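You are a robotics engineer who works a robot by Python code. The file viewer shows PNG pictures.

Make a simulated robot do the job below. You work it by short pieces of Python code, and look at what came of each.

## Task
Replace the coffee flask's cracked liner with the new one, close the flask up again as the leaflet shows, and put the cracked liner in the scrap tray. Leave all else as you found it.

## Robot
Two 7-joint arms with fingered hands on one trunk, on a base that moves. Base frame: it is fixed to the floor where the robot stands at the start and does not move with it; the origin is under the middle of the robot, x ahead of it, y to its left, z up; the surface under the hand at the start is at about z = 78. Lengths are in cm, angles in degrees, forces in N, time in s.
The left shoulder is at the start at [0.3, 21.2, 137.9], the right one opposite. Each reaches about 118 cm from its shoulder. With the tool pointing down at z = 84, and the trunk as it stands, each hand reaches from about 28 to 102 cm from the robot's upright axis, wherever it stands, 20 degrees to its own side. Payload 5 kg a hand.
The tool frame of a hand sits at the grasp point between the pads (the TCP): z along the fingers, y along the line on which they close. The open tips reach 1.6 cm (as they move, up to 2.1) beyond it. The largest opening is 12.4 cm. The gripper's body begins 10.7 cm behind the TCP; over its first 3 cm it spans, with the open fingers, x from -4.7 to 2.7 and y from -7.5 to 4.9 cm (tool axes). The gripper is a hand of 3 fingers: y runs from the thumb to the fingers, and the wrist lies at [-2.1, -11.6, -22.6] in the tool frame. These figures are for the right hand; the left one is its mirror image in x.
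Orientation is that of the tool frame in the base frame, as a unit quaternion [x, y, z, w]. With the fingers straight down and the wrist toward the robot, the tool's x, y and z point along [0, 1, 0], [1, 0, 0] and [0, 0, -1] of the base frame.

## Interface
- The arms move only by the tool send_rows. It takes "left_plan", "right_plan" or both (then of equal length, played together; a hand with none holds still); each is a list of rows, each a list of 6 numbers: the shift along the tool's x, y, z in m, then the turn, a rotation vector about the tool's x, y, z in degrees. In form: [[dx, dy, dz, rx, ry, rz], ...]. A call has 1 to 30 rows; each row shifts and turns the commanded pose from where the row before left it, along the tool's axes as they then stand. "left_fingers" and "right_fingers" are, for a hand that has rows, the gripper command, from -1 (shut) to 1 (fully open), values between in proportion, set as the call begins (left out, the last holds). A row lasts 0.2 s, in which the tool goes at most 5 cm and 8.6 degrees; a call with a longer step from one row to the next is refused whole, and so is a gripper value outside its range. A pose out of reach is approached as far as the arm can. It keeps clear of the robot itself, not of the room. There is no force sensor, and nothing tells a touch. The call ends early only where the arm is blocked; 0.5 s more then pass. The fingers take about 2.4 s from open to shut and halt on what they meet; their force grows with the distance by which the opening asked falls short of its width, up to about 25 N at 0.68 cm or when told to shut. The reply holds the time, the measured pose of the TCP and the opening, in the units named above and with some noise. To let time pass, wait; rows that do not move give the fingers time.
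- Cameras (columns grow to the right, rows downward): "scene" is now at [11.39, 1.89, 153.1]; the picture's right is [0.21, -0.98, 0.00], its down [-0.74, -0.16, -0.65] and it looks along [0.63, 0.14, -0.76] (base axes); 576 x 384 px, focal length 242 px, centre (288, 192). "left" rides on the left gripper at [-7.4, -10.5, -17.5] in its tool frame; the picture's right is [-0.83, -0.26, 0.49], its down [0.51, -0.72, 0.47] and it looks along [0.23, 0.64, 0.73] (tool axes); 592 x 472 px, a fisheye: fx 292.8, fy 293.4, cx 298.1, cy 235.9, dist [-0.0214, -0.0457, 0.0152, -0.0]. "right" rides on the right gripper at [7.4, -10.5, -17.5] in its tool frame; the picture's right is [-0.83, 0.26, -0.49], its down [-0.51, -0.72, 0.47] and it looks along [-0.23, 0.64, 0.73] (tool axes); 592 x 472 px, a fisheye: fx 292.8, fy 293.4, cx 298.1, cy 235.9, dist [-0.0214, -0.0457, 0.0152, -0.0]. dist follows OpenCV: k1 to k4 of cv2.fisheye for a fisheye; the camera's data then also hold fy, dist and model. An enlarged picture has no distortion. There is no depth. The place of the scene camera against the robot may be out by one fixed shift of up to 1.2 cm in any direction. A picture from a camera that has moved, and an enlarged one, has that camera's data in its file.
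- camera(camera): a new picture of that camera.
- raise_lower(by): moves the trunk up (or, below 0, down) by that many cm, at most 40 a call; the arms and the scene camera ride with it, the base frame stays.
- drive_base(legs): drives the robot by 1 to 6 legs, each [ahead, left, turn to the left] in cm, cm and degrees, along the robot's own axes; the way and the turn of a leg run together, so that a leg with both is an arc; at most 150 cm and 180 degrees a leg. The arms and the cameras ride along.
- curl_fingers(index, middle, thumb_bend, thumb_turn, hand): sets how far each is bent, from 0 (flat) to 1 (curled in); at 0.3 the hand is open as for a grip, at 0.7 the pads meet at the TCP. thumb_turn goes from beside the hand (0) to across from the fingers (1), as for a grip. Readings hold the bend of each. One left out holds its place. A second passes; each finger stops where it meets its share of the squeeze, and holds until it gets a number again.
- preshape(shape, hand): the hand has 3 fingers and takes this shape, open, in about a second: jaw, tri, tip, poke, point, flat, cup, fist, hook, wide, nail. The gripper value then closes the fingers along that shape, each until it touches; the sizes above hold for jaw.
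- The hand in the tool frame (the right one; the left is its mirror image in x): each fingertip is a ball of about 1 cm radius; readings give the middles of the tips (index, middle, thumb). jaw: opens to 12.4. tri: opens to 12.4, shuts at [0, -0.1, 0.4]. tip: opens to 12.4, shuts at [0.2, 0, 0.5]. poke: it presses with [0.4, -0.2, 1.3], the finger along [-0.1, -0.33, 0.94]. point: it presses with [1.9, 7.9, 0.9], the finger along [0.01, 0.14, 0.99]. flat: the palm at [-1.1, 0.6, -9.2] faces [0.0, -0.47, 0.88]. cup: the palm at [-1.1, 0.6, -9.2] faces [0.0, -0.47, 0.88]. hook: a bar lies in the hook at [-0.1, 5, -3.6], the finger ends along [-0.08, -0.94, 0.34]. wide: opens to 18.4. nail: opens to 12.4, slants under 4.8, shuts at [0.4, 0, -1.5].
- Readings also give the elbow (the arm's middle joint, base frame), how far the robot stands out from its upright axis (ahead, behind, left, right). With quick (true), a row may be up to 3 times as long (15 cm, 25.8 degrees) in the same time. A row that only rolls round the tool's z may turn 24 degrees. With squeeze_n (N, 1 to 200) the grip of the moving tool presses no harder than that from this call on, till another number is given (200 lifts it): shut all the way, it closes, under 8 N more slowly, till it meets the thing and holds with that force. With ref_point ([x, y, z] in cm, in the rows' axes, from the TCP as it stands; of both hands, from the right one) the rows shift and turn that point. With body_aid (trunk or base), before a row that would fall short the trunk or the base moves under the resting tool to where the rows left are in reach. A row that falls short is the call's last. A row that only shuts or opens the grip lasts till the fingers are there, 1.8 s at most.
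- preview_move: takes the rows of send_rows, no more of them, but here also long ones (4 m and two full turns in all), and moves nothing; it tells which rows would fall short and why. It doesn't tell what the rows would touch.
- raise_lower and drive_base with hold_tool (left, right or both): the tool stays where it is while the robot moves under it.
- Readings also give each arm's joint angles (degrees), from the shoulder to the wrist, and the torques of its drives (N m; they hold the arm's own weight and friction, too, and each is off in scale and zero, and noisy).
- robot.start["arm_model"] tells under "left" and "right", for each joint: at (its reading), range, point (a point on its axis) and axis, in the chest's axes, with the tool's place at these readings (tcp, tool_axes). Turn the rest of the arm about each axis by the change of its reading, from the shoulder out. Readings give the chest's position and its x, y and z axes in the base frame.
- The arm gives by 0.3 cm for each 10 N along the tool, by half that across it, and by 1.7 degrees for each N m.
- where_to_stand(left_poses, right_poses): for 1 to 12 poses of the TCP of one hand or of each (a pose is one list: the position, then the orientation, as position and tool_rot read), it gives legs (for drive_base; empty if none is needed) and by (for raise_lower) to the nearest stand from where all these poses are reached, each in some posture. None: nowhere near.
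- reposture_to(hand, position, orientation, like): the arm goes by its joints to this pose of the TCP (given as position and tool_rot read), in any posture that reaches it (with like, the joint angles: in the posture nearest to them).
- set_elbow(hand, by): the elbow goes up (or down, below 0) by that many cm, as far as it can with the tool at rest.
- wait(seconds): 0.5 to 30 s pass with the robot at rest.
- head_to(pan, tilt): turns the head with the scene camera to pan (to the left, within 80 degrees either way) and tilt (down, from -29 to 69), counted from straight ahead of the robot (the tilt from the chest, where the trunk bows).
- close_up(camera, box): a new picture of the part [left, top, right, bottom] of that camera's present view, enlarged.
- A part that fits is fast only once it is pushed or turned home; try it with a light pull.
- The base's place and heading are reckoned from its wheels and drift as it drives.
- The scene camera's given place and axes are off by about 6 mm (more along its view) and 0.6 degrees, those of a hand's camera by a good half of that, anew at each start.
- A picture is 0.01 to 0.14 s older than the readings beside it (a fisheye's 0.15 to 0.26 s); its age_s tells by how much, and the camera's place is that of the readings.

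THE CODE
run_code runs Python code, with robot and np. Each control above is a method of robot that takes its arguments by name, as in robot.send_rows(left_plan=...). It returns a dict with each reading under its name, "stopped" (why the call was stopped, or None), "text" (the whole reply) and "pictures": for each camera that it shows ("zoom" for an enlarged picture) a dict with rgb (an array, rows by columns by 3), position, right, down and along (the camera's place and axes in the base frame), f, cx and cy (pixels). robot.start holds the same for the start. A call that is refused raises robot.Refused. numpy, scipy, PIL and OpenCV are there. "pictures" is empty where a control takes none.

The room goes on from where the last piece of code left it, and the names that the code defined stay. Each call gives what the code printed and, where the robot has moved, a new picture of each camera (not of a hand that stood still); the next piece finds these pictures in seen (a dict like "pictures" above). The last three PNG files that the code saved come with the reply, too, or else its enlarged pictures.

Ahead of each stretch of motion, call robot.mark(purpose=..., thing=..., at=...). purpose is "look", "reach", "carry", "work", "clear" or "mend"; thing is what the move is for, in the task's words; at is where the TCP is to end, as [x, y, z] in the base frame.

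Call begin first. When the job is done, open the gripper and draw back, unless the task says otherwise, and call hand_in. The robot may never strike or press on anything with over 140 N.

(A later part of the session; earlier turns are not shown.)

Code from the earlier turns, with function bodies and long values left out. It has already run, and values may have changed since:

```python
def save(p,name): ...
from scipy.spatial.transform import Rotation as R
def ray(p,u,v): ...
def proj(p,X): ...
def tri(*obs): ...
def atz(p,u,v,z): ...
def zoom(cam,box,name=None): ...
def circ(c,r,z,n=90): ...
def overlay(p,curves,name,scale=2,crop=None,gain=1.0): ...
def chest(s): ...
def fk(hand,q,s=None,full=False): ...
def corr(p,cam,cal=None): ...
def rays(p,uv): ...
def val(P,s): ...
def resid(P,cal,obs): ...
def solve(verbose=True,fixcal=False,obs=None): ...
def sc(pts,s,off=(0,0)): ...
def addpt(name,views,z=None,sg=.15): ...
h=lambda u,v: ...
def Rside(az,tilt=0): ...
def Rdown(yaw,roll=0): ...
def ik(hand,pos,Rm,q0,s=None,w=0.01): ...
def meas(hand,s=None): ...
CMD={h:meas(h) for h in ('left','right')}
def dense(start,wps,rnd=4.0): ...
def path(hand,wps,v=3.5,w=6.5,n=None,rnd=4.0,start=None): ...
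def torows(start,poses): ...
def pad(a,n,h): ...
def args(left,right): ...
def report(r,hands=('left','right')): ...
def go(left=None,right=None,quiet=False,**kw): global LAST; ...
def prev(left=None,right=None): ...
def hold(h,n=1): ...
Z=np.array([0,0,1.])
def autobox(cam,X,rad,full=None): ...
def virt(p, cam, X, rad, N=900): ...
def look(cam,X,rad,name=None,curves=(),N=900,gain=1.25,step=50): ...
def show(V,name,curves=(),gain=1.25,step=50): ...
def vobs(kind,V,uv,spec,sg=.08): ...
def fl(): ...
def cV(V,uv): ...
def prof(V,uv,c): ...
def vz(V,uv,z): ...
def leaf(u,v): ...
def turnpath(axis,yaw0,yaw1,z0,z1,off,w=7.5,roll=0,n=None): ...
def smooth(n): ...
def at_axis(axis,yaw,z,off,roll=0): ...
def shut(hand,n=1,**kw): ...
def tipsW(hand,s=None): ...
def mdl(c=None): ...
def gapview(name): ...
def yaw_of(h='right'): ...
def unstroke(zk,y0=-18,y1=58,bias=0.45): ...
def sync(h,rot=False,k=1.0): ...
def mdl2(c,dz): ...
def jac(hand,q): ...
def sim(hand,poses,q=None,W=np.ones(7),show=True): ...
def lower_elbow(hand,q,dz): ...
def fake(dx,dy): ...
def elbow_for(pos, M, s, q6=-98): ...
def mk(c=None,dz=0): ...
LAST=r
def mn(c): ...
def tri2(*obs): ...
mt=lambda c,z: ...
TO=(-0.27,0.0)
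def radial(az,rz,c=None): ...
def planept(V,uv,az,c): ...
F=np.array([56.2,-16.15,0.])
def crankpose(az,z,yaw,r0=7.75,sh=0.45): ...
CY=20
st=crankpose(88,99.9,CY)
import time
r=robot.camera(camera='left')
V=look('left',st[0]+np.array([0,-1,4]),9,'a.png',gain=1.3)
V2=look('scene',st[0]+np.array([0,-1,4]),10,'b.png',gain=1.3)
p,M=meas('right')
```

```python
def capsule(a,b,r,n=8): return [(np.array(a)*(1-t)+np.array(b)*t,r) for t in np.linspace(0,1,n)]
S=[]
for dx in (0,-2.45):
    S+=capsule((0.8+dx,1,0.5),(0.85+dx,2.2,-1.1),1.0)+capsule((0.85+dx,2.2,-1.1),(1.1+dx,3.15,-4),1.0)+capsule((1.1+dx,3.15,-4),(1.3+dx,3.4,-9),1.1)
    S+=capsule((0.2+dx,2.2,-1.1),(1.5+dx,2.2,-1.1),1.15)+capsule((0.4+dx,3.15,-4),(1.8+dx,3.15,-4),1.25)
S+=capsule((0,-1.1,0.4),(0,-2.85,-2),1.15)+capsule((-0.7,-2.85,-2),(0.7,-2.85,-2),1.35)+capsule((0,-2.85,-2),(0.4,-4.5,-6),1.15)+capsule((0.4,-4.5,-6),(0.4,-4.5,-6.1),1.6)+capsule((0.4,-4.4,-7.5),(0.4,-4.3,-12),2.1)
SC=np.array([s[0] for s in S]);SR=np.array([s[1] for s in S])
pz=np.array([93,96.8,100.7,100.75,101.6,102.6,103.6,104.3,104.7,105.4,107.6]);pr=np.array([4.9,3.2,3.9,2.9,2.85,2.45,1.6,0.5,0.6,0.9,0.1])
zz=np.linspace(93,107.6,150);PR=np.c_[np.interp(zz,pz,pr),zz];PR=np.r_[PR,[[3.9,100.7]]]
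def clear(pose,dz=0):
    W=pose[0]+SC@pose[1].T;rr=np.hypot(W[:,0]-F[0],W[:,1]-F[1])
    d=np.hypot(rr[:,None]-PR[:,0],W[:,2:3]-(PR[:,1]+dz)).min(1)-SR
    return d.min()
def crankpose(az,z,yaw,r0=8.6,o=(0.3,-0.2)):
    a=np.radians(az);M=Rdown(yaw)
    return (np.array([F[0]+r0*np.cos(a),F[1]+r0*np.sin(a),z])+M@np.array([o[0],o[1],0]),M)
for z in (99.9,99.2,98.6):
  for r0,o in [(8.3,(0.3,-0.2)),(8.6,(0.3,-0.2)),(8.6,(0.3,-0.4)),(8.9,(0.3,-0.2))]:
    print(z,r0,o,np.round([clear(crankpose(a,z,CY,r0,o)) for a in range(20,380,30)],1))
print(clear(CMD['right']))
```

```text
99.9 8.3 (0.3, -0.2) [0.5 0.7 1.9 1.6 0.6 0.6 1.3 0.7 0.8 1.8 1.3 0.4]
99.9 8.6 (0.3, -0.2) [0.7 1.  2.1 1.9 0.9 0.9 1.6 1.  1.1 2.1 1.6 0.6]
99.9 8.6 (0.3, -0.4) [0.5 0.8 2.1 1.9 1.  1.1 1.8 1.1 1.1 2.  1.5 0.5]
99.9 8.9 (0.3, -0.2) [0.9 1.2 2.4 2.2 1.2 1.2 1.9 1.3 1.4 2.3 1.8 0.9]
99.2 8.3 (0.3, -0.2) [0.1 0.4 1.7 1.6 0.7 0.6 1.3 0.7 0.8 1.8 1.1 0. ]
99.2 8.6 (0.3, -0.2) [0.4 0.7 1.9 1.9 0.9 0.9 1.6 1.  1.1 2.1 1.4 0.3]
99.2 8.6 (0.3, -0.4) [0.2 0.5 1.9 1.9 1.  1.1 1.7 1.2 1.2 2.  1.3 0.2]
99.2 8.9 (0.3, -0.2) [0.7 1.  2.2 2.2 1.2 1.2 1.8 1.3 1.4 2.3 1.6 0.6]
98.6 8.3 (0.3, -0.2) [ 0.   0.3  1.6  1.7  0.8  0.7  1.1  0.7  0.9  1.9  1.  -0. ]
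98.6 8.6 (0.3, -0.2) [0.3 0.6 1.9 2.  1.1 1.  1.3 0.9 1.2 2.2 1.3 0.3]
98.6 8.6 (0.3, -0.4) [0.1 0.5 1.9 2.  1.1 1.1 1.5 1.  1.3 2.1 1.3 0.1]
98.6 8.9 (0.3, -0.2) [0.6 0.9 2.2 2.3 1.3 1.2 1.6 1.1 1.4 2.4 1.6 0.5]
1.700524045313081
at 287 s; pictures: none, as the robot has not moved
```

```python
def cz(a): return 99.2-(60-a)/900
def cp(a): return crankpose(a,cz(a),CY,8.9,(0.3,0.1))
print(np.round([clear(cp(a),-(60-a)/900) for a in range(20,-340,-30)],1))
azs=[84,77,68,59,50,40,28,15,2,-11,-24,-37,-50,-63,-74,-82,-86]
ps=[cp(a) for a in azs]
ps[0]=((ps[0][0]+CMD['right'][0])/2,ps[0][1])
robot.mark(purpose='work',thing='upper part',at=list(ps[-1][0].round(1)))
r=go(None,ps);report(r,['left'])
V=look('left',F+Z*97,12,'a.png',gain=1.3)
```

```text
[1.  0.8 1.7 2.4 1.3 1.  1.6 0.9 1.1 2.3 2.3 1.2]
t 290.9 stopped None
right [ 57.11 -24.94  98.96] err [ 0.3  -0.23 -0.08] [0.1 0.1 0. ] w 0.0 elbow [7.38, -33.97, 102.44] q [32.3, 30.7, -3.7, 97.2, 41.5, -83.5, -10.7] 
   tq [33.95, 16.65, 9.86, 13.74, 0.32, 1.18, 0.16] tips [[0.73, 0.23, 0.37], [-1.64, 0.59, 0.48], [-0.43, 0.19, 0.01]]
t 290.9 stopped None
left [ 56.23 -16.91  85.31] err [0.24 0.01 0.09] [-0.2 -0.2 -0. ] w 9.99 elbow [3.48, 26.28, 93.44] q [24.0, -5.2, -31.8, 71.5, 48.1, -14.8, 36.2] 
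   tq [23.74, -17.33, -0.36, 15.71, -0.88, 0.55, 0.25] tips [[-0.9, 5.72, 0.43], [1.55, 6.41, 0.48], [-0.15, -5.7, 0.47]]
at 291 s; pictures: scene, right, a.png
```

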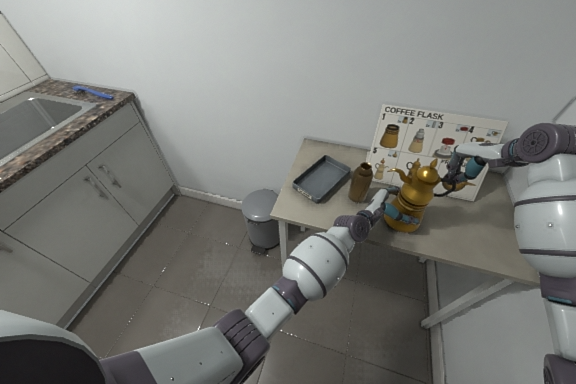

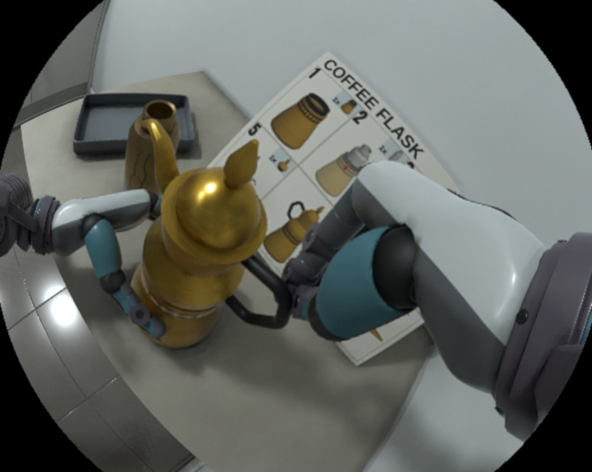

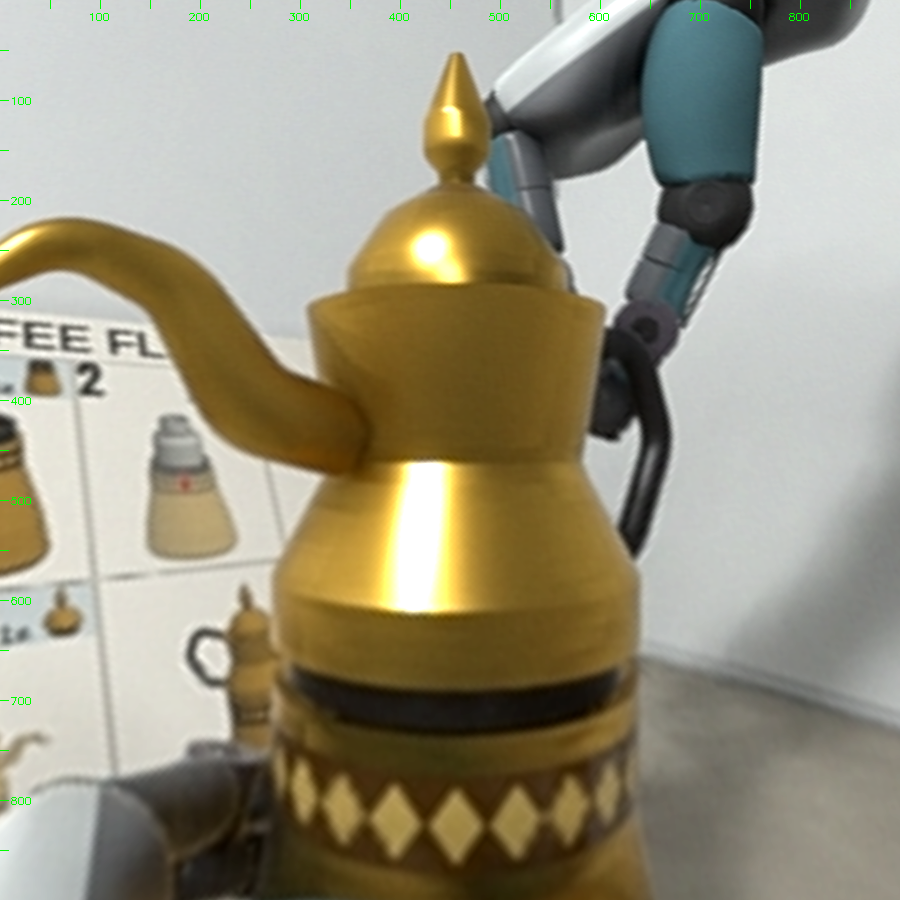

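```python
sync('right',k=0.6)
def cp(a): return crankpose(a,cz(a),CY,8.65,(0.3,0.0))
def ramp(a0,a1,n):
    k=np.arange(n);wt=np.minimum(1,np.minimum(k+1,n-k)/3.0);return a0+(a1-a0)*np.cumsum(wt)/wt.sum()
azs=ramp(-86,-536,30)
ps=[cp(a) for a in azs]
robot.mark(purpose='work',thing='upper part',at=list(ps[-1][0].round(1)))
r=go(None,ps);report(r,['left'])
V=look('left',F+Z*97,12,'a.png',gain=1.3)
V2=gapview('b.png')
```

```text
t 297.5 stopped None
right [ 47.42 -16.26  98.54] err [-0.05  0.21  0.  ] [-0.1  0.1  0. ] w 0.0 elbow [0.96, -32.96, 98.55] q [22.2, 29.0, -4.9, 115.5, 36.7, -87.7, -0.5] 
   tq [26.08, 13.94, 9.12, 13.0, 0.35, 1.58, 0.21] tips [[0.84, -0.37, 0.23], [-1.57, 0.81, 0.57], [-0.49, 0.26, -0.07]]
t 297.5 stopped None
left [ 56.18 -16.91  85.26] err [0.19 0.01 0.04] [-0.2 -0.2 -0. ] w 9.98 elbow [3.48, 26.28, 93.44] q [24.0, -5.1, -31.8, 71.4, 48.3, -14.8, 36.2] 
   tq [23.01, -16.39, -1.71, 16.02, -0.55, 0.44, -0.14] tips [[-0.9, 5.72, 0.43], [1.55, 6.41, 0.53], [-0.15, -5.7, 0.47]]
at 298 s; pictures: scene, right, a.png, b.png
```

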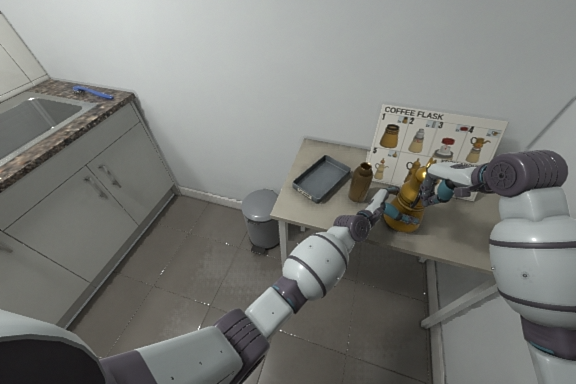

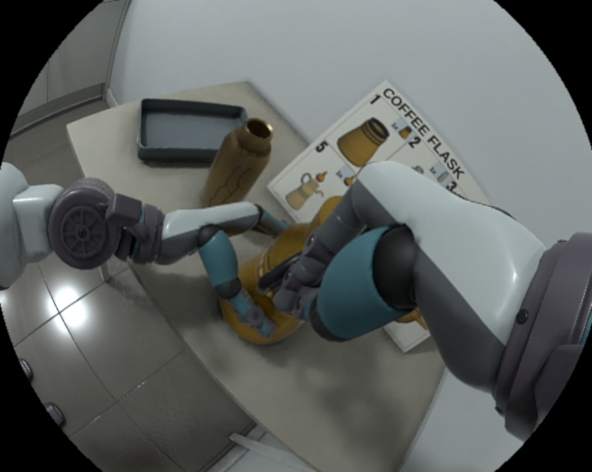

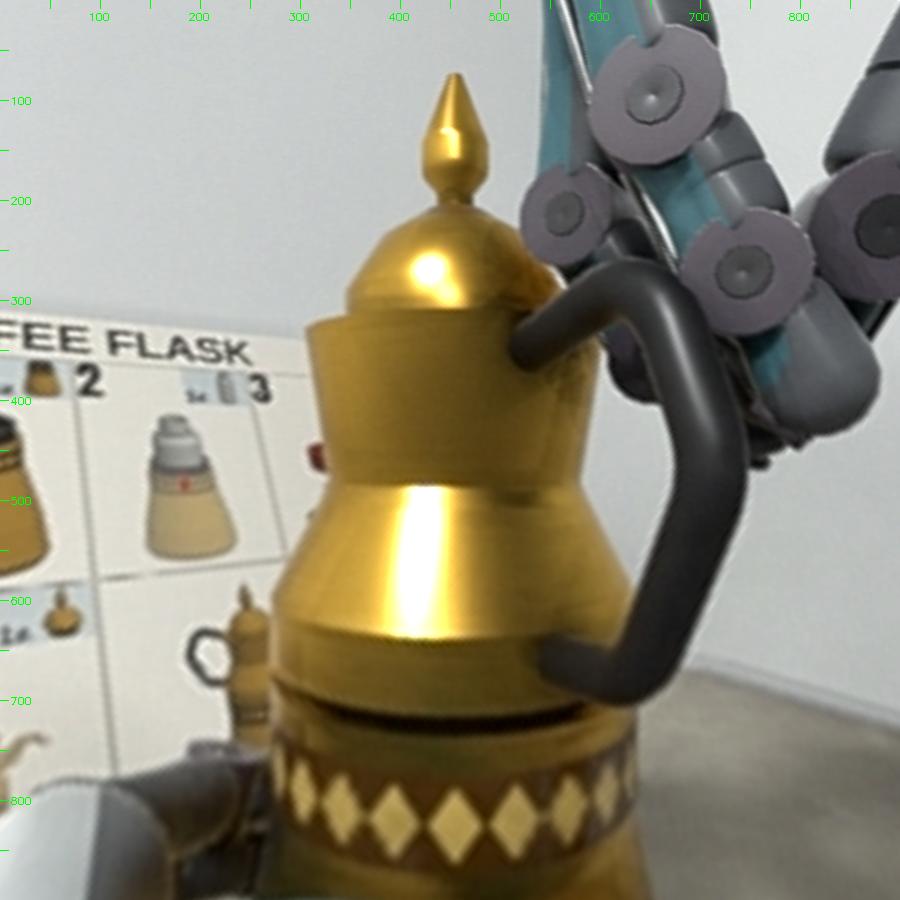

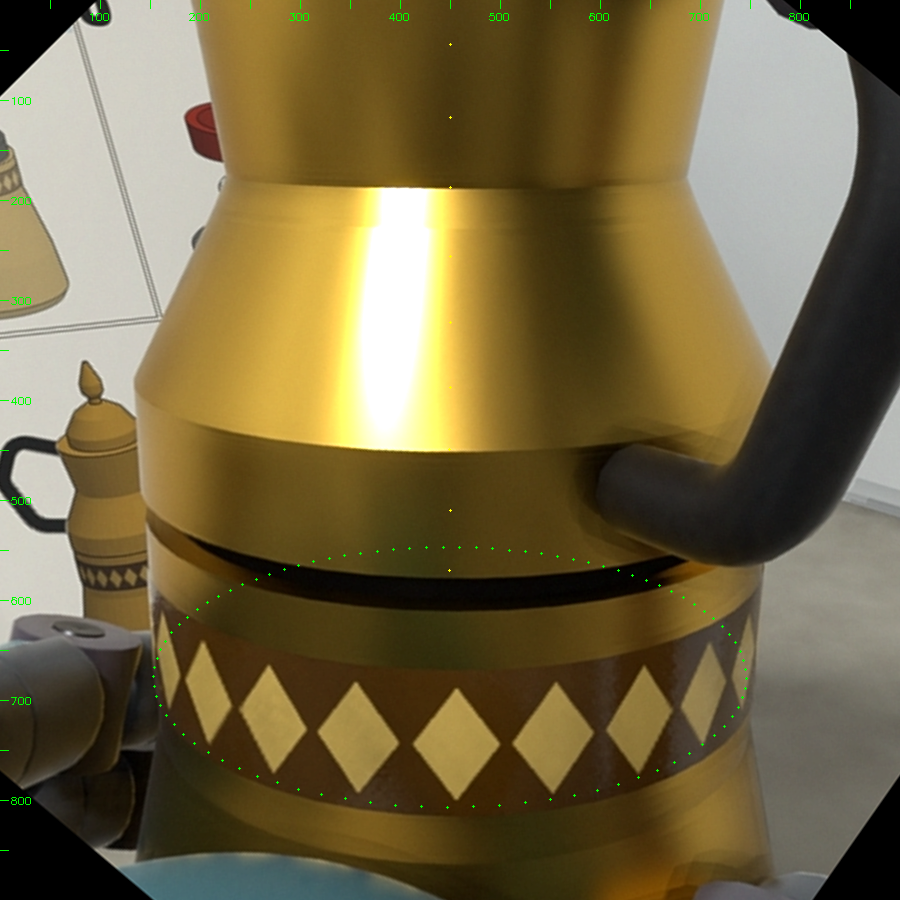

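```python
azs=ramp(-536,-884,24)
ps=[cp(a) for a in azs]
e=ps[-1]
tgt=np.array([F[0]+9.3*np.cos(np.radians(200)),F[1]+9.3*np.sin(np.radians(200)),103.6])
ps+=path('right',[(e[0]+np.array([-0.3,-0.6,2.5]),Rdown(CY),1.0),(tgt,Rdown(32))],n=5,start=e)
robot.mark(purpose='work',thing='upper part',at=list(ps[-1][0].round(1)))
r=go(None,ps);report(r,['left'])
V=look('left',F+Z*97,12,'a.png',gain=1.3)
V2=gapview('b.png')
V3=look('right',F+Z*97,13,'c.png',gain=1.3)
```

```text
t 303.7 stopped None
right [ 47.51 -19.36 103.41] err [ 0.05 -0.03 -0.19] [-0.2  0.1  0. ] w 0.0 elbow [3.3, -36.69, 101.63] q [26.3, 33.9, -2.5, 113.4, 50.3, -90.8, -10.9] 
   tq [28.49, 17.1, 10.68, 11.59, 0.38, 1.2, 0.12] tips [[0.72, -0.32, 0.05], [-1.51, 1.06, 0.67], [-0.67, 0.38, -0.13]]
t 303.7 stopped None
left [ 56.19 -16.92  85.27] err [0.2  0.   0.05] [-0.2 -0.2 -0. ] w 9.99 elbow [3.48, 26.28, 93.44] q [24.0, -5.2, -31.9, 71.4, 48.3, -14.8, 36.2] 
   tq [23.99, -17.53, -0.3, 15.31, -0.38, 0.38, 0.0] tips [[-0.9, 5.72, 0.43], [1.55, 6.41, 0.53], [-0.15, -5.7, 0.47]]
at 304 s; pictures: scene, right, a.png, b.png, c.png
```

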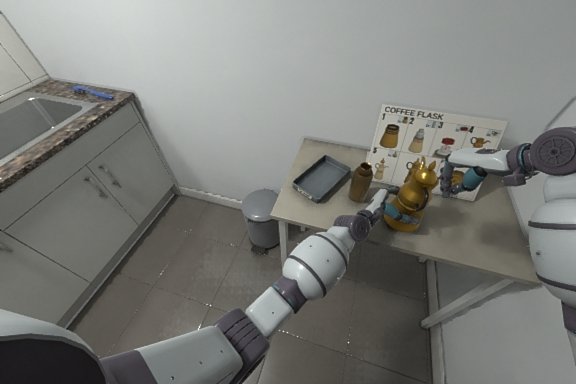

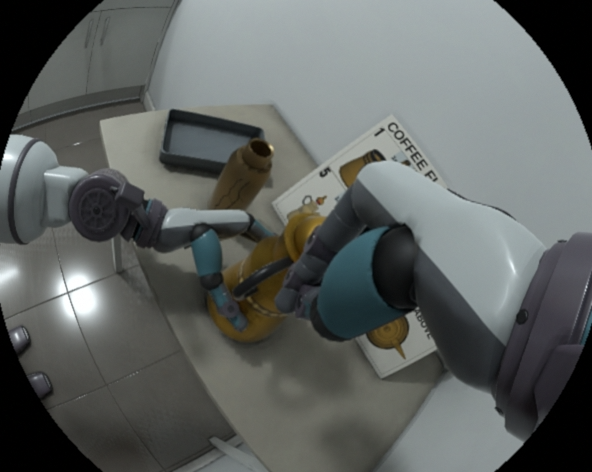

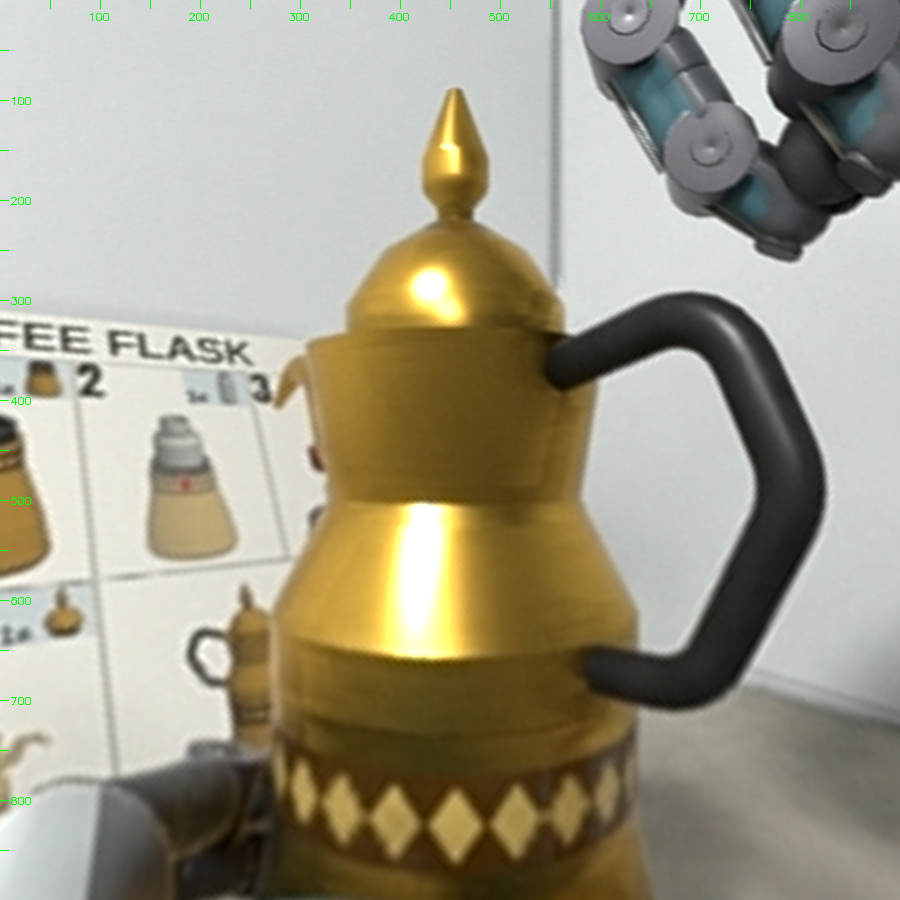

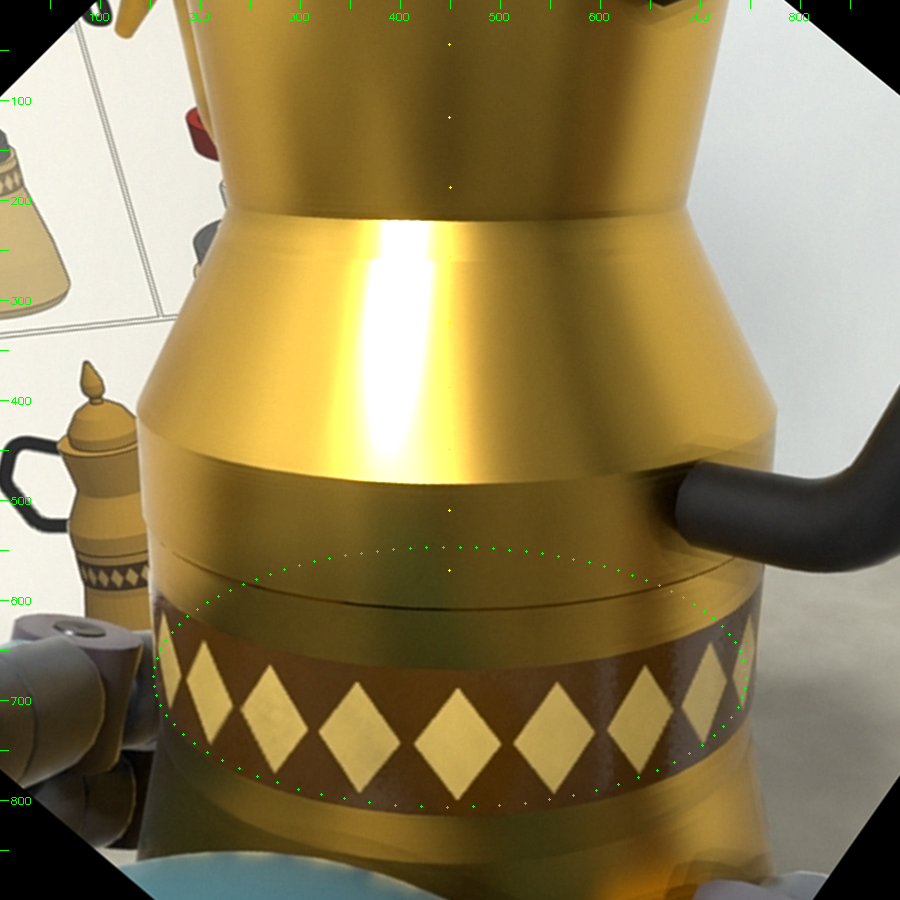

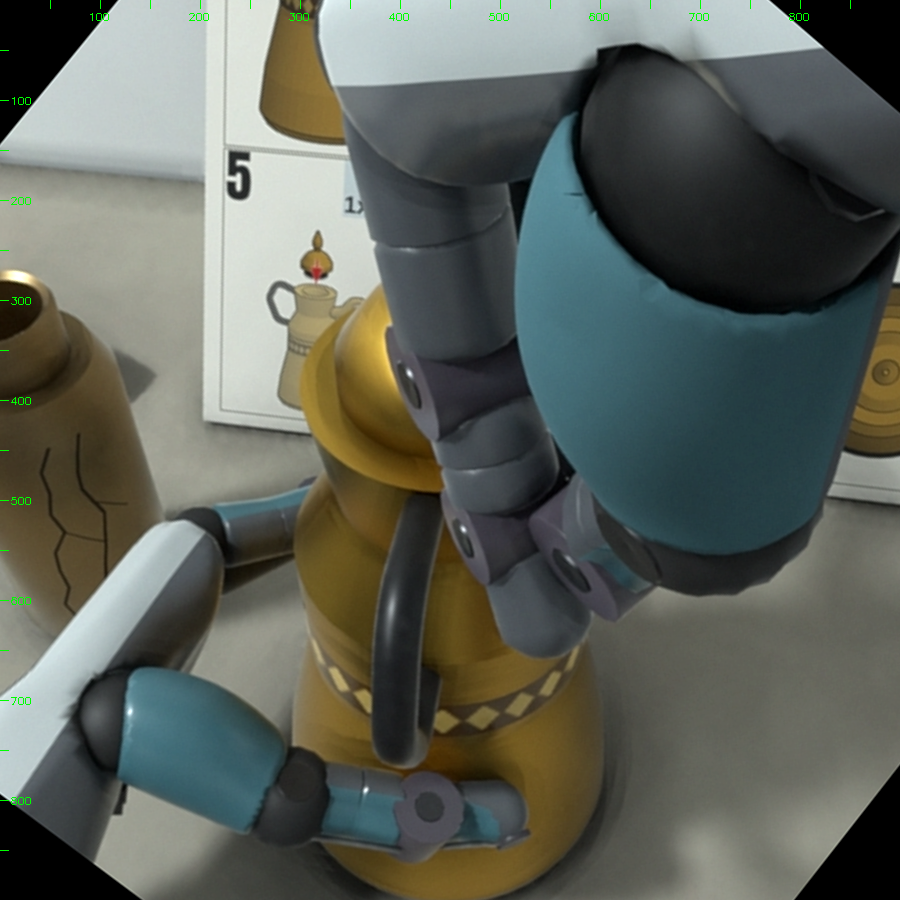

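```python
X=tri2((V,(790,485)),(V3,(397,690)));d=X[:2]-F[:2];print(X,np.hypot(*d),np.degrees(np.arctan2(d[1],d[0])))
GY=72
g=at_axis(F,GY,99.1,TO)
side=np.array([F[0]+7.0*np.cos(np.radians(172)),F[1]+7.0*np.sin(np.radians(172)),104.0])
p1=path('right',[(side,Rdown(62))],n=10)
top=at_axis(F,GY,104.0,TO)
p2=path('right',[(top[0],top[1],1.5),g],v=2.0,start=p1[-1])
o=sim('right',p1+p2)
robot.mark(purpose='reach',thing='upper part',at=list(g[0].round(1)))
if min(a[1][1] for a in o)>-43:
    r=go(None,p1,right_fingers=0.65)
    if r['right_width']>8.5:
        r=go(None,p2)
        V=look('left',F+Z*98,10,'a.png',gain=1.3)
        V2=look('scene',F+Z*98,12,'b.png',gain=1.3)
```

```text
[ 47.84 -15.85  96.77] 8.365381043323728 177.94481324010727
[ 47.5 -19.2 103.6] [ 27.  34.  -3. 113.  51. -91. -12.] elbow [  3.3 -36.7 101.8] wrist [ 39.  -27.3 126.2]
[ 48.1 -17.8 103.8] [ 29.  34.  -5. 110.  57. -91. -20.] elbow [  4.9 -36.7 102.6] wrist [ 41.2 -27.3 126.3]
[ 48.8 -16.2 103.9] [ 33.  34.  -7. 106.  63. -93. -29.] elbow [  7.1 -36.4 103.6] wrist [ 43.8 -26.9 126.5]
[ 49.3 -15.2 104. ] [ 35.  33.  -9. 103.  67. -95. -35.] elbow [  8.6 -35.9 104.3] wrist [ 45.7 -26.4 126.6]
[ 52.4 -15.6 104. ] [ 40.  32. -11.  96.  68. -96. -42.] elbow [ 11.5 -35.1 105.7] wrist [ 49.8 -27.1 126.6]
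[ 55.9 -16.1 102.3] [ 44.  31. -14.  87.  69. -96. -51.] elbow [ 14.3 -33.9 107.1] wrist [ 54.4 -27.7 124.8]
[ 55.9 -16.1  99.1] [ 42.  31. -14.  86.  68. -94. -53.] elbow [ 13.3 -33.6 106.1] wrist [ 54.4 -27.7 121.7]
[ 55.9 -16.1  99.1] [ 42.  31. -14.  86.  68. -94. -53.] elbow [ 13.3 -33.6 106.1] wrist [ 54.4 -27.7 121.7]
t 306.1 stopped None
right [ 49.41 -14.99 103.87] err [ 0.14  0.19 -0.13] [ 0.   0.1 -0. ] w 10.31 elbow [8.91, -35.83, 104.2] q [35.4, 33.2, -9.4, 103.0, 66.4, -94.8, -35.6] 
   tq [33.79, 15.2, 10.92, 11.76, 0.77, 1.08, 0.2] tips [[0.84, 6.15, 0.46], [-1.55, 6.05, 0.54], [0.03, -6.21, 0.37]]
t 308.3 stopped None
right [ 55.94 -15.92  99.05] err [-0.    0.15 -0.05] [ 0.3 -0.3  0.2] w 10.31 elbow [13.43, -33.38, 105.97] q [42.1, 30.2, -14.0, 85.7, 68.3, -93.6, -53.4] 
   tq [37.77, 14.6, 11.47, 13.48, 1.18, 0.78, 0.1] tips [[0.84, 6.15, 0.46], [-1.55, 6.05, 0.54], [0.03, -6.21, 0.37]]
at 308 s; pictures: scene, right, a.png, b.png
```

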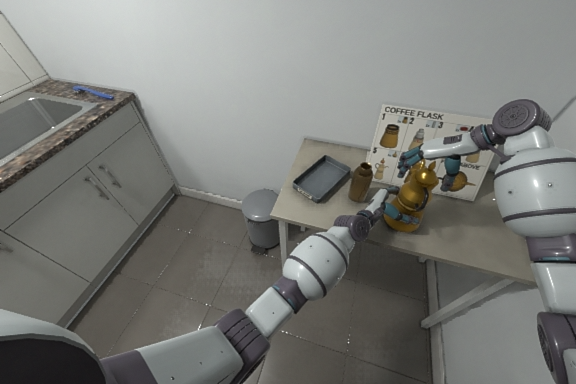

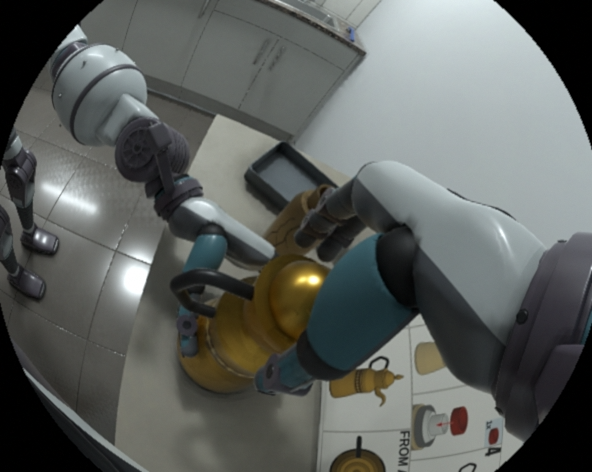

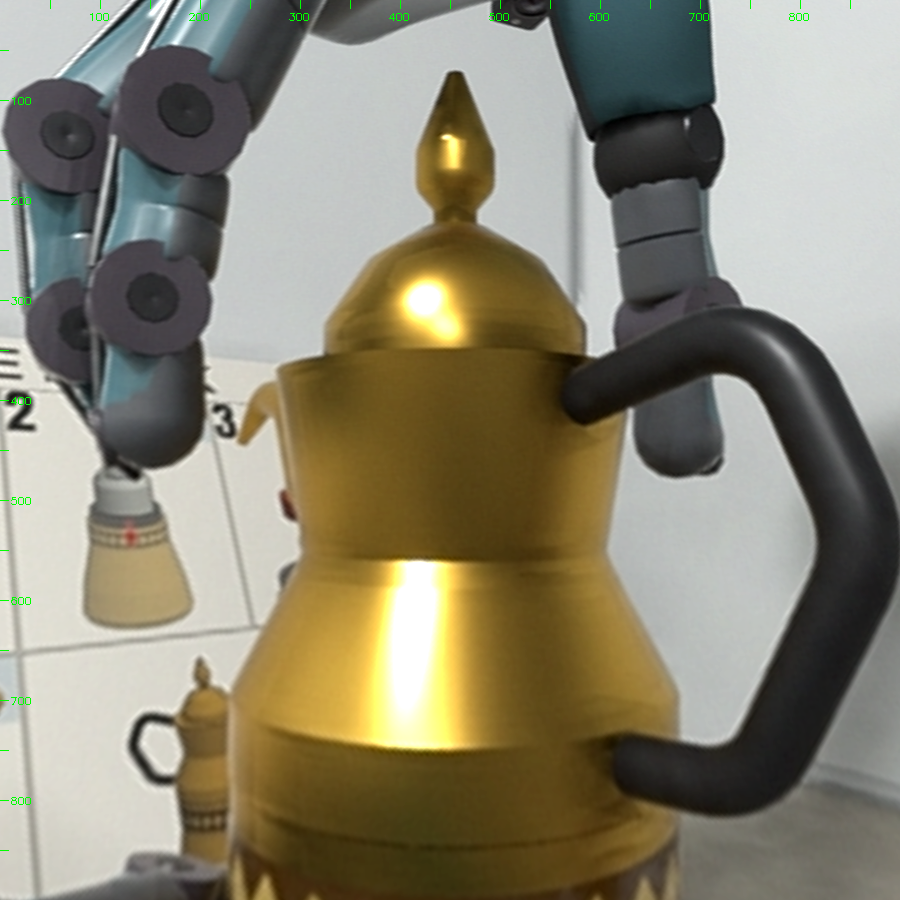

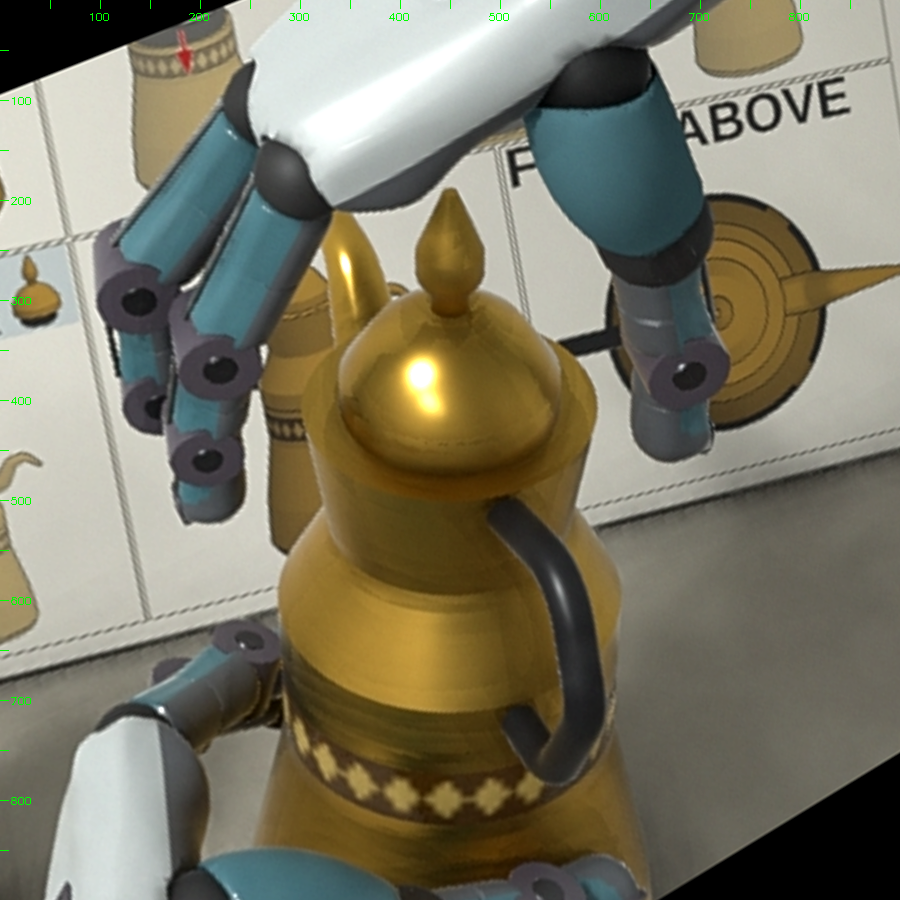

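```python
sync('right',k=0.7)
robot.mark(purpose='work',thing='upper part',at=[56.15,-15.9,99.05])
r=go(None,[at_axis(F,GY,99.08,TO)],right_fingers=-1)
if r['right_width']>6.9: r=go(None,hold('right',2),right_fingers=-1)
def yerr(h='right'):
    p,M=meas(h);return float(np.degrees(R.from_matrix(M@CMD[h][1].T).as_rotvec())[2])
if r['right_width']<6.9:
    y=GY
    r=go(None,turnpath(F,y,y-32,99.08,99.06,TO,w=6));y-=32
    print('yaw',y,yerr(),yerr('left'))
    V=gapview('a.png')
    for i in range(5):
        if yerr()>0.8: break
        r=go(None,turnpath(F,y,y-7,99.05,99.05,TO,n=2),quiet=True);y-=7
        print('yaw',y,round(yerr(),2),round(yerr('left'),2),r['right_joint torques'],r['right_width'],r['right_fingertips'])
    report(r)
    V=gapview('b.png')
```

```text
t 309.0 stopped None
right [ 55.89 -16.03  99.  ] err [-0.05  0.04 -0.08] [ 0.3 -0.3  0.2] w 9.01 elbow [13.41, -33.26, 106.02] q [42.1, 30.2, -13.9, 85.7, 68.3, -93.6, -53.5] 
   tq [38.59, 13.7, 10.62, 13.49, 1.1, 0.73, 0.15] tips [[0.79, 5.21, 0.53], [-1.51, 5.25, 0.53], [0.02, -5.6, 0.42]]
t 309.9 stopped None
right [ 55.91 -15.98  99.01] err [-0.03  0.09 -0.07] [ 0.3 -0.3  0.2] w 6.98 elbow [13.41, -33.26, 106.02] q [42.1, 30.2, -13.9, 85.7, 68.3, -93.6, -53.5] 
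   tq [38.71, 14.26, 10.89, 12.9, 0.82, 0.48, 0.14] tips [[0.91, 4.17, 0.55], [-1.51, 4.0, 0.5], [0.03, -4.89, 0.36]]
at 310 s; pictures: scene, right
```

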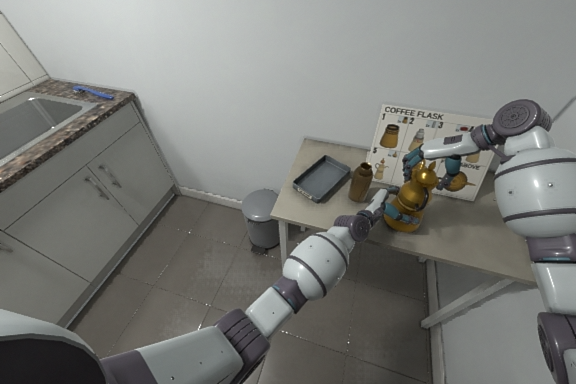

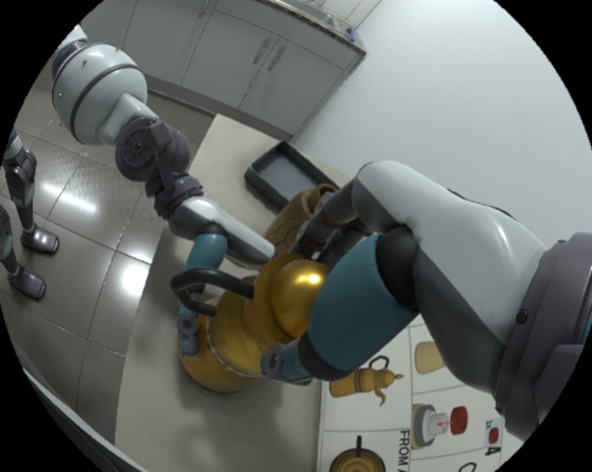

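```python
y=GY
r=go(None,hold('right',1)+turnpath(F,y,y-32,99.08,99.06,TO,w=6));y-=32
print('yaw',y,yerr(),yerr('left'))
V=gapview('a.png')
for i in range(5):
    if yerr()>0.8: break
    r=go(None,turnpath(F,y,y-7,99.05,99.05,TO,n=2),quiet=True);y-=7
    print('yaw',y,round(yerr(),2),round(yerr('left'),2),r['right_joint torques'],r['right_width'],r['right_fingertips'])
report(r)
V=gapview('b.png')
```

```text
t 312.2 stopped None
right [ 56.18 -15.92  98.94] err [ 0.15  0.02 -0.12] [ 0.4 -0.3  1.2] w 6.21 elbow [9.11, -33.41, 102.75] q [35.0, 29.5, -10.3, 97.0, 51.9, -84.8, -23.5] 
   tq [37.56, 15.02, 11.39, 14.6, 0.74, 1.23, 0.65] tips [[0.89, 3.91, 0.55], [-1.51, 4.0, 0.5], [-0.39, -4.7, 0.27]]
yaw 40 1.225859621759151 -0.4480164399233303
t 312.2 stopped None
left [ 56.17 -16.87  85.26] err [0.18 0.05 0.04] [-0.1  0.1 -0.4] w 9.87 elbow [3.59, 26.52, 93.41] q [24.4, -4.6, -32.6, 71.2, 49.4, -14.8, 36.1] 
   tq [25.67, -15.99, -0.84, 15.49, -0.64, 0.96, -0.36] tips [[-0.98, 5.69, 0.44], [1.55, 6.41, 0.53], [-0.15, -5.7, 0.47]]
right [ 56.18 -15.92  98.94] err [ 0.15  0.02 -0.12] [ 0.4 -0.3  1.2] w 6.21 elbow [9.11, -33.41, 102.75] q [35.0, 29.5, -10.3, 97.0, 51.9, -84.8, -23.5] 
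   tq [37.56, 15.02, 11.39, 14.6, 0.74, 1.23, 0.65] tips [[0.89, 3.91, 0.55], [-1.51, 4.0, 0.5], [-0.39, -4.7, 0.27]]
at 312 s; pictures: scene, right, a.png, b.png
```

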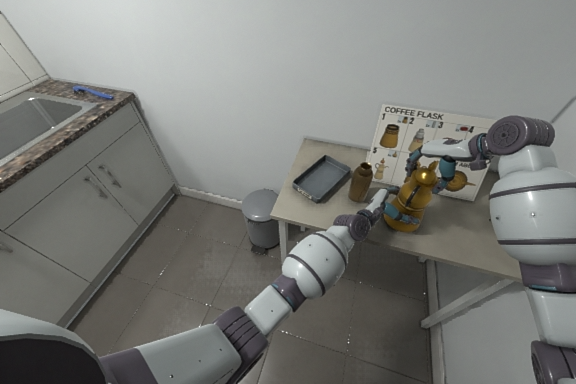

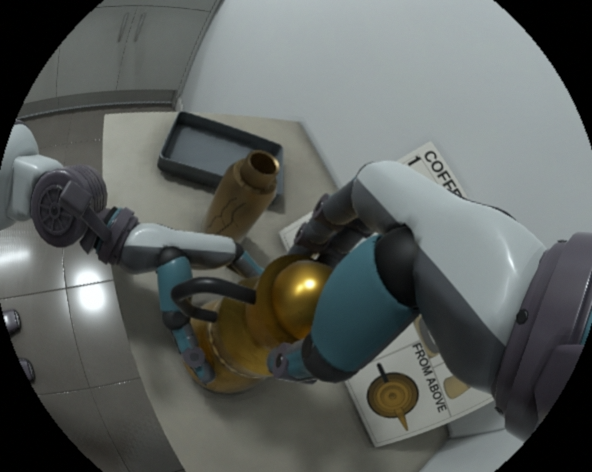

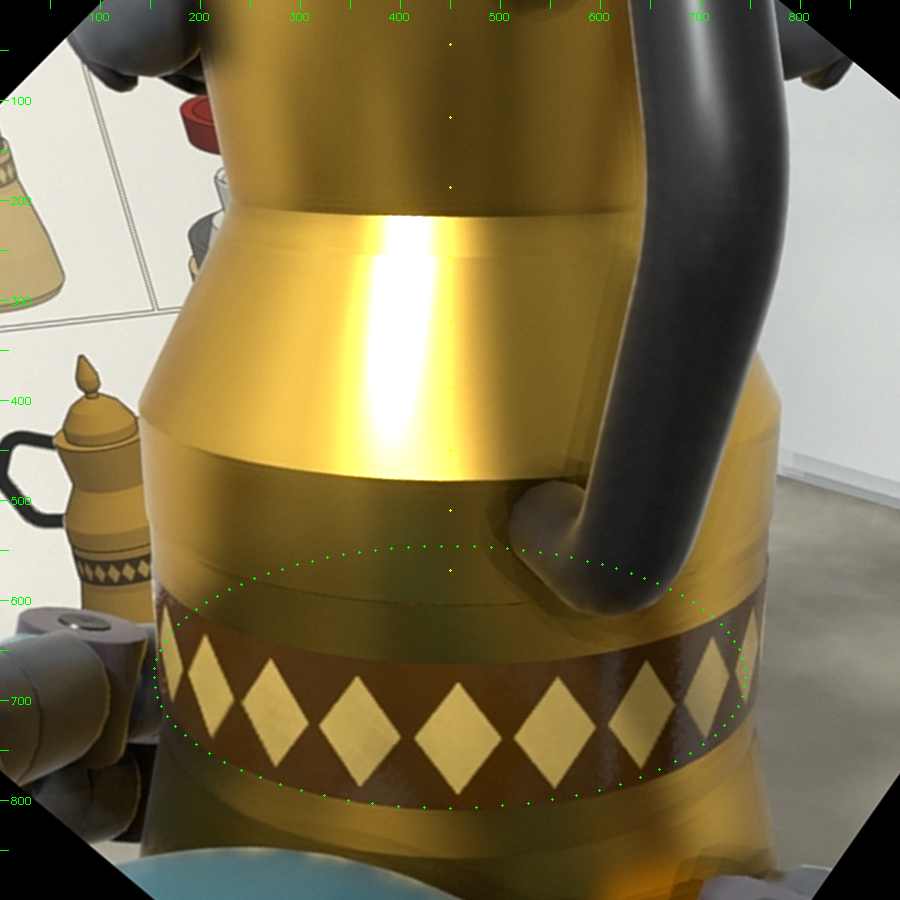

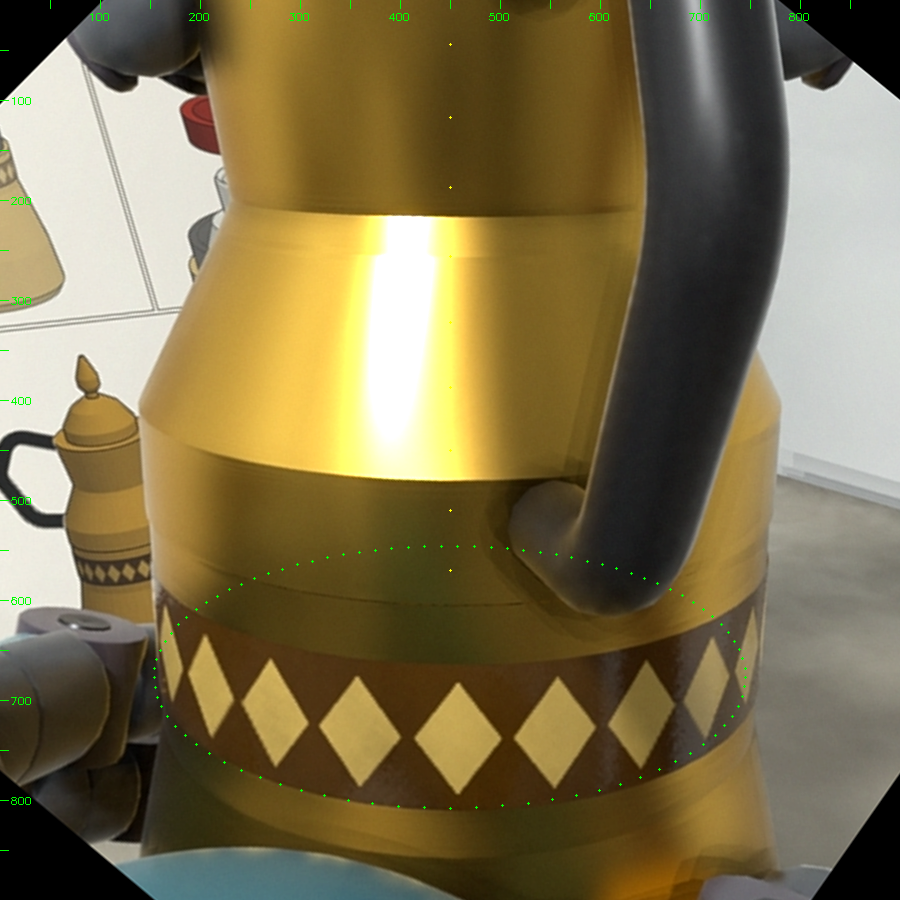

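```python
Va=V
r=go(None,turnpath(F,y,y-6,99.03,99.03,TO,n=3));y-=6
report(r,['left'])
V=gapview('a.png')
```

```text
t 313.8 stopped None
right [ 55.97 -15.81  98.94] err [-0.08  0.12 -0.09] [ 0.  -0.2  1.5] w 6.21 elbow [8.87, -32.77, 102.1] q [34.1, 29.1, -10.1, 98.8, 47.8, -84.3, -17.8] 
   tq [34.35, 12.81, 10.8, 14.94, 0.86, 1.0, 0.9] tips [[0.89, 3.91, 0.55], [-1.59, 3.89, 0.54], [-0.17, -4.71, 0.36]]
t 313.8 stopped None
left [ 55.96 -16.95  85.35] err [-0.03 -0.03  0.13] [-0.1 -0.1 -1.2] w 9.94 elbow [3.72, 27.1, 93.88] q [24.9, -4.0, -33.5, 71.2, 50.6, -14.7, 35.9] 
   tq [25.53, -16.58, -0.37, 15.24, -0.79, 0.69, -0.18] tips [[-0.93, 5.72, 0.44], [1.55, 6.41, 0.53], [0.06, -5.73, 0.47]]
at 314 s; pictures: scene, right, a.png
```

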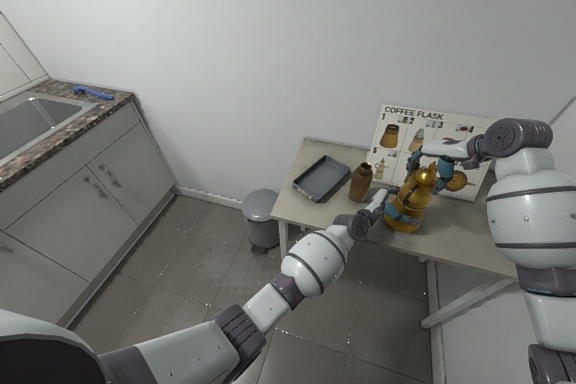

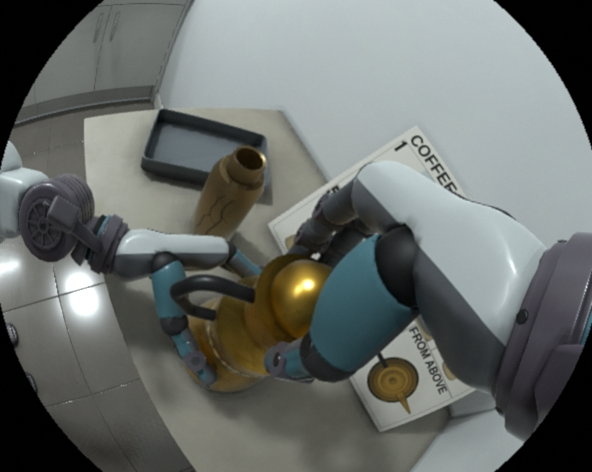

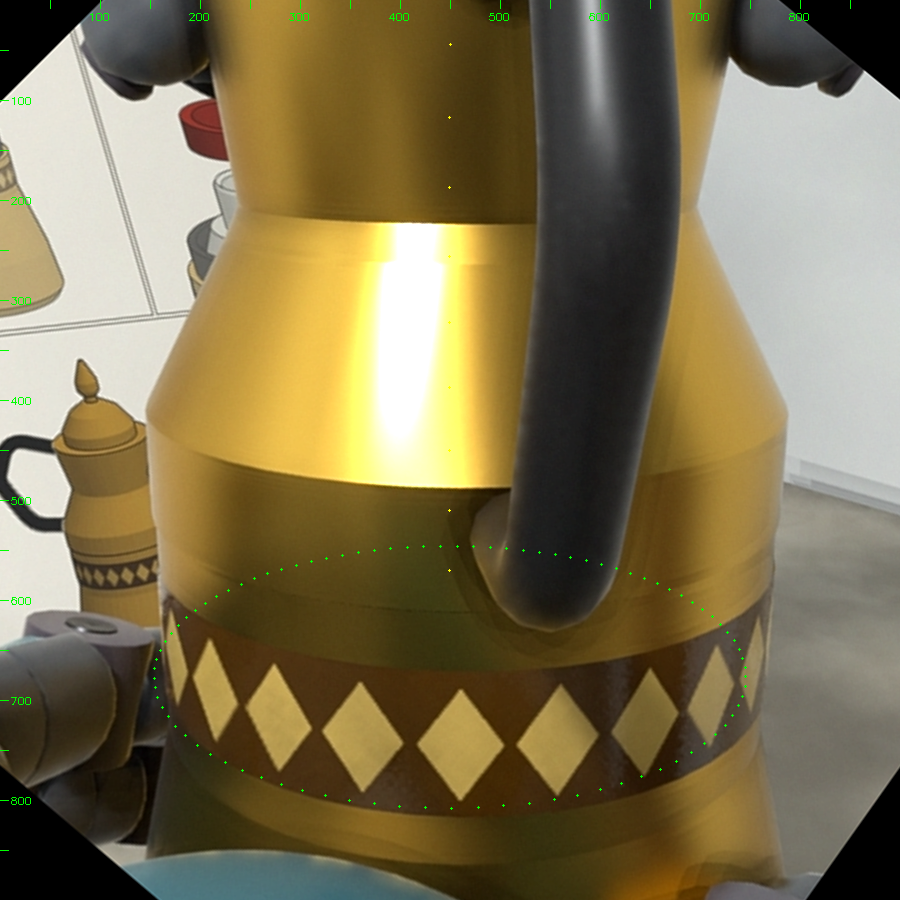

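```python
Vb=V
r=go(None,turnpath(F,y,y-6,99.02,99.02,TO,n=3));y-=6
report(r,['left'])
V=gapview('a.png')
```

```text
t 314.9 stopped None
right [ 55.92 -15.69  98.72] err [-0.15  0.22 -0.3 ] [ 0.  -0.2  1.6] w 6.02 elbow [8.27, -32.45, 101.5] q [33.1, 28.4, -10.0, 100.7, 43.2, -84.0, -11.8] 
   tq [37.27, 15.5, 12.58, 14.69, -0.63, 2.02, 0.75] tips [[0.89, 3.8, 0.36], [-1.59, 3.89, 0.54], [0.49, -4.6, 0.47]]
t 314.9 stopped None
left [ 55.94 -16.98  85.36] err [-0.05 -0.06  0.14] [-0.   0.  -1.6] w 9.97 elbow [4.04, 26.99, 93.55] q [25.1, -3.8, -33.8, 71.1, 50.9, -14.8, 35.9] 
   tq [23.48, -15.78, 3.11, 17.54, -0.69, 1.02, -0.15] tips [[-0.88, 5.6, 0.7], [1.55, 6.41, 0.53], [0.06, -5.73, 0.47]]
at 315 s; pictures: scene, right, a.png
```

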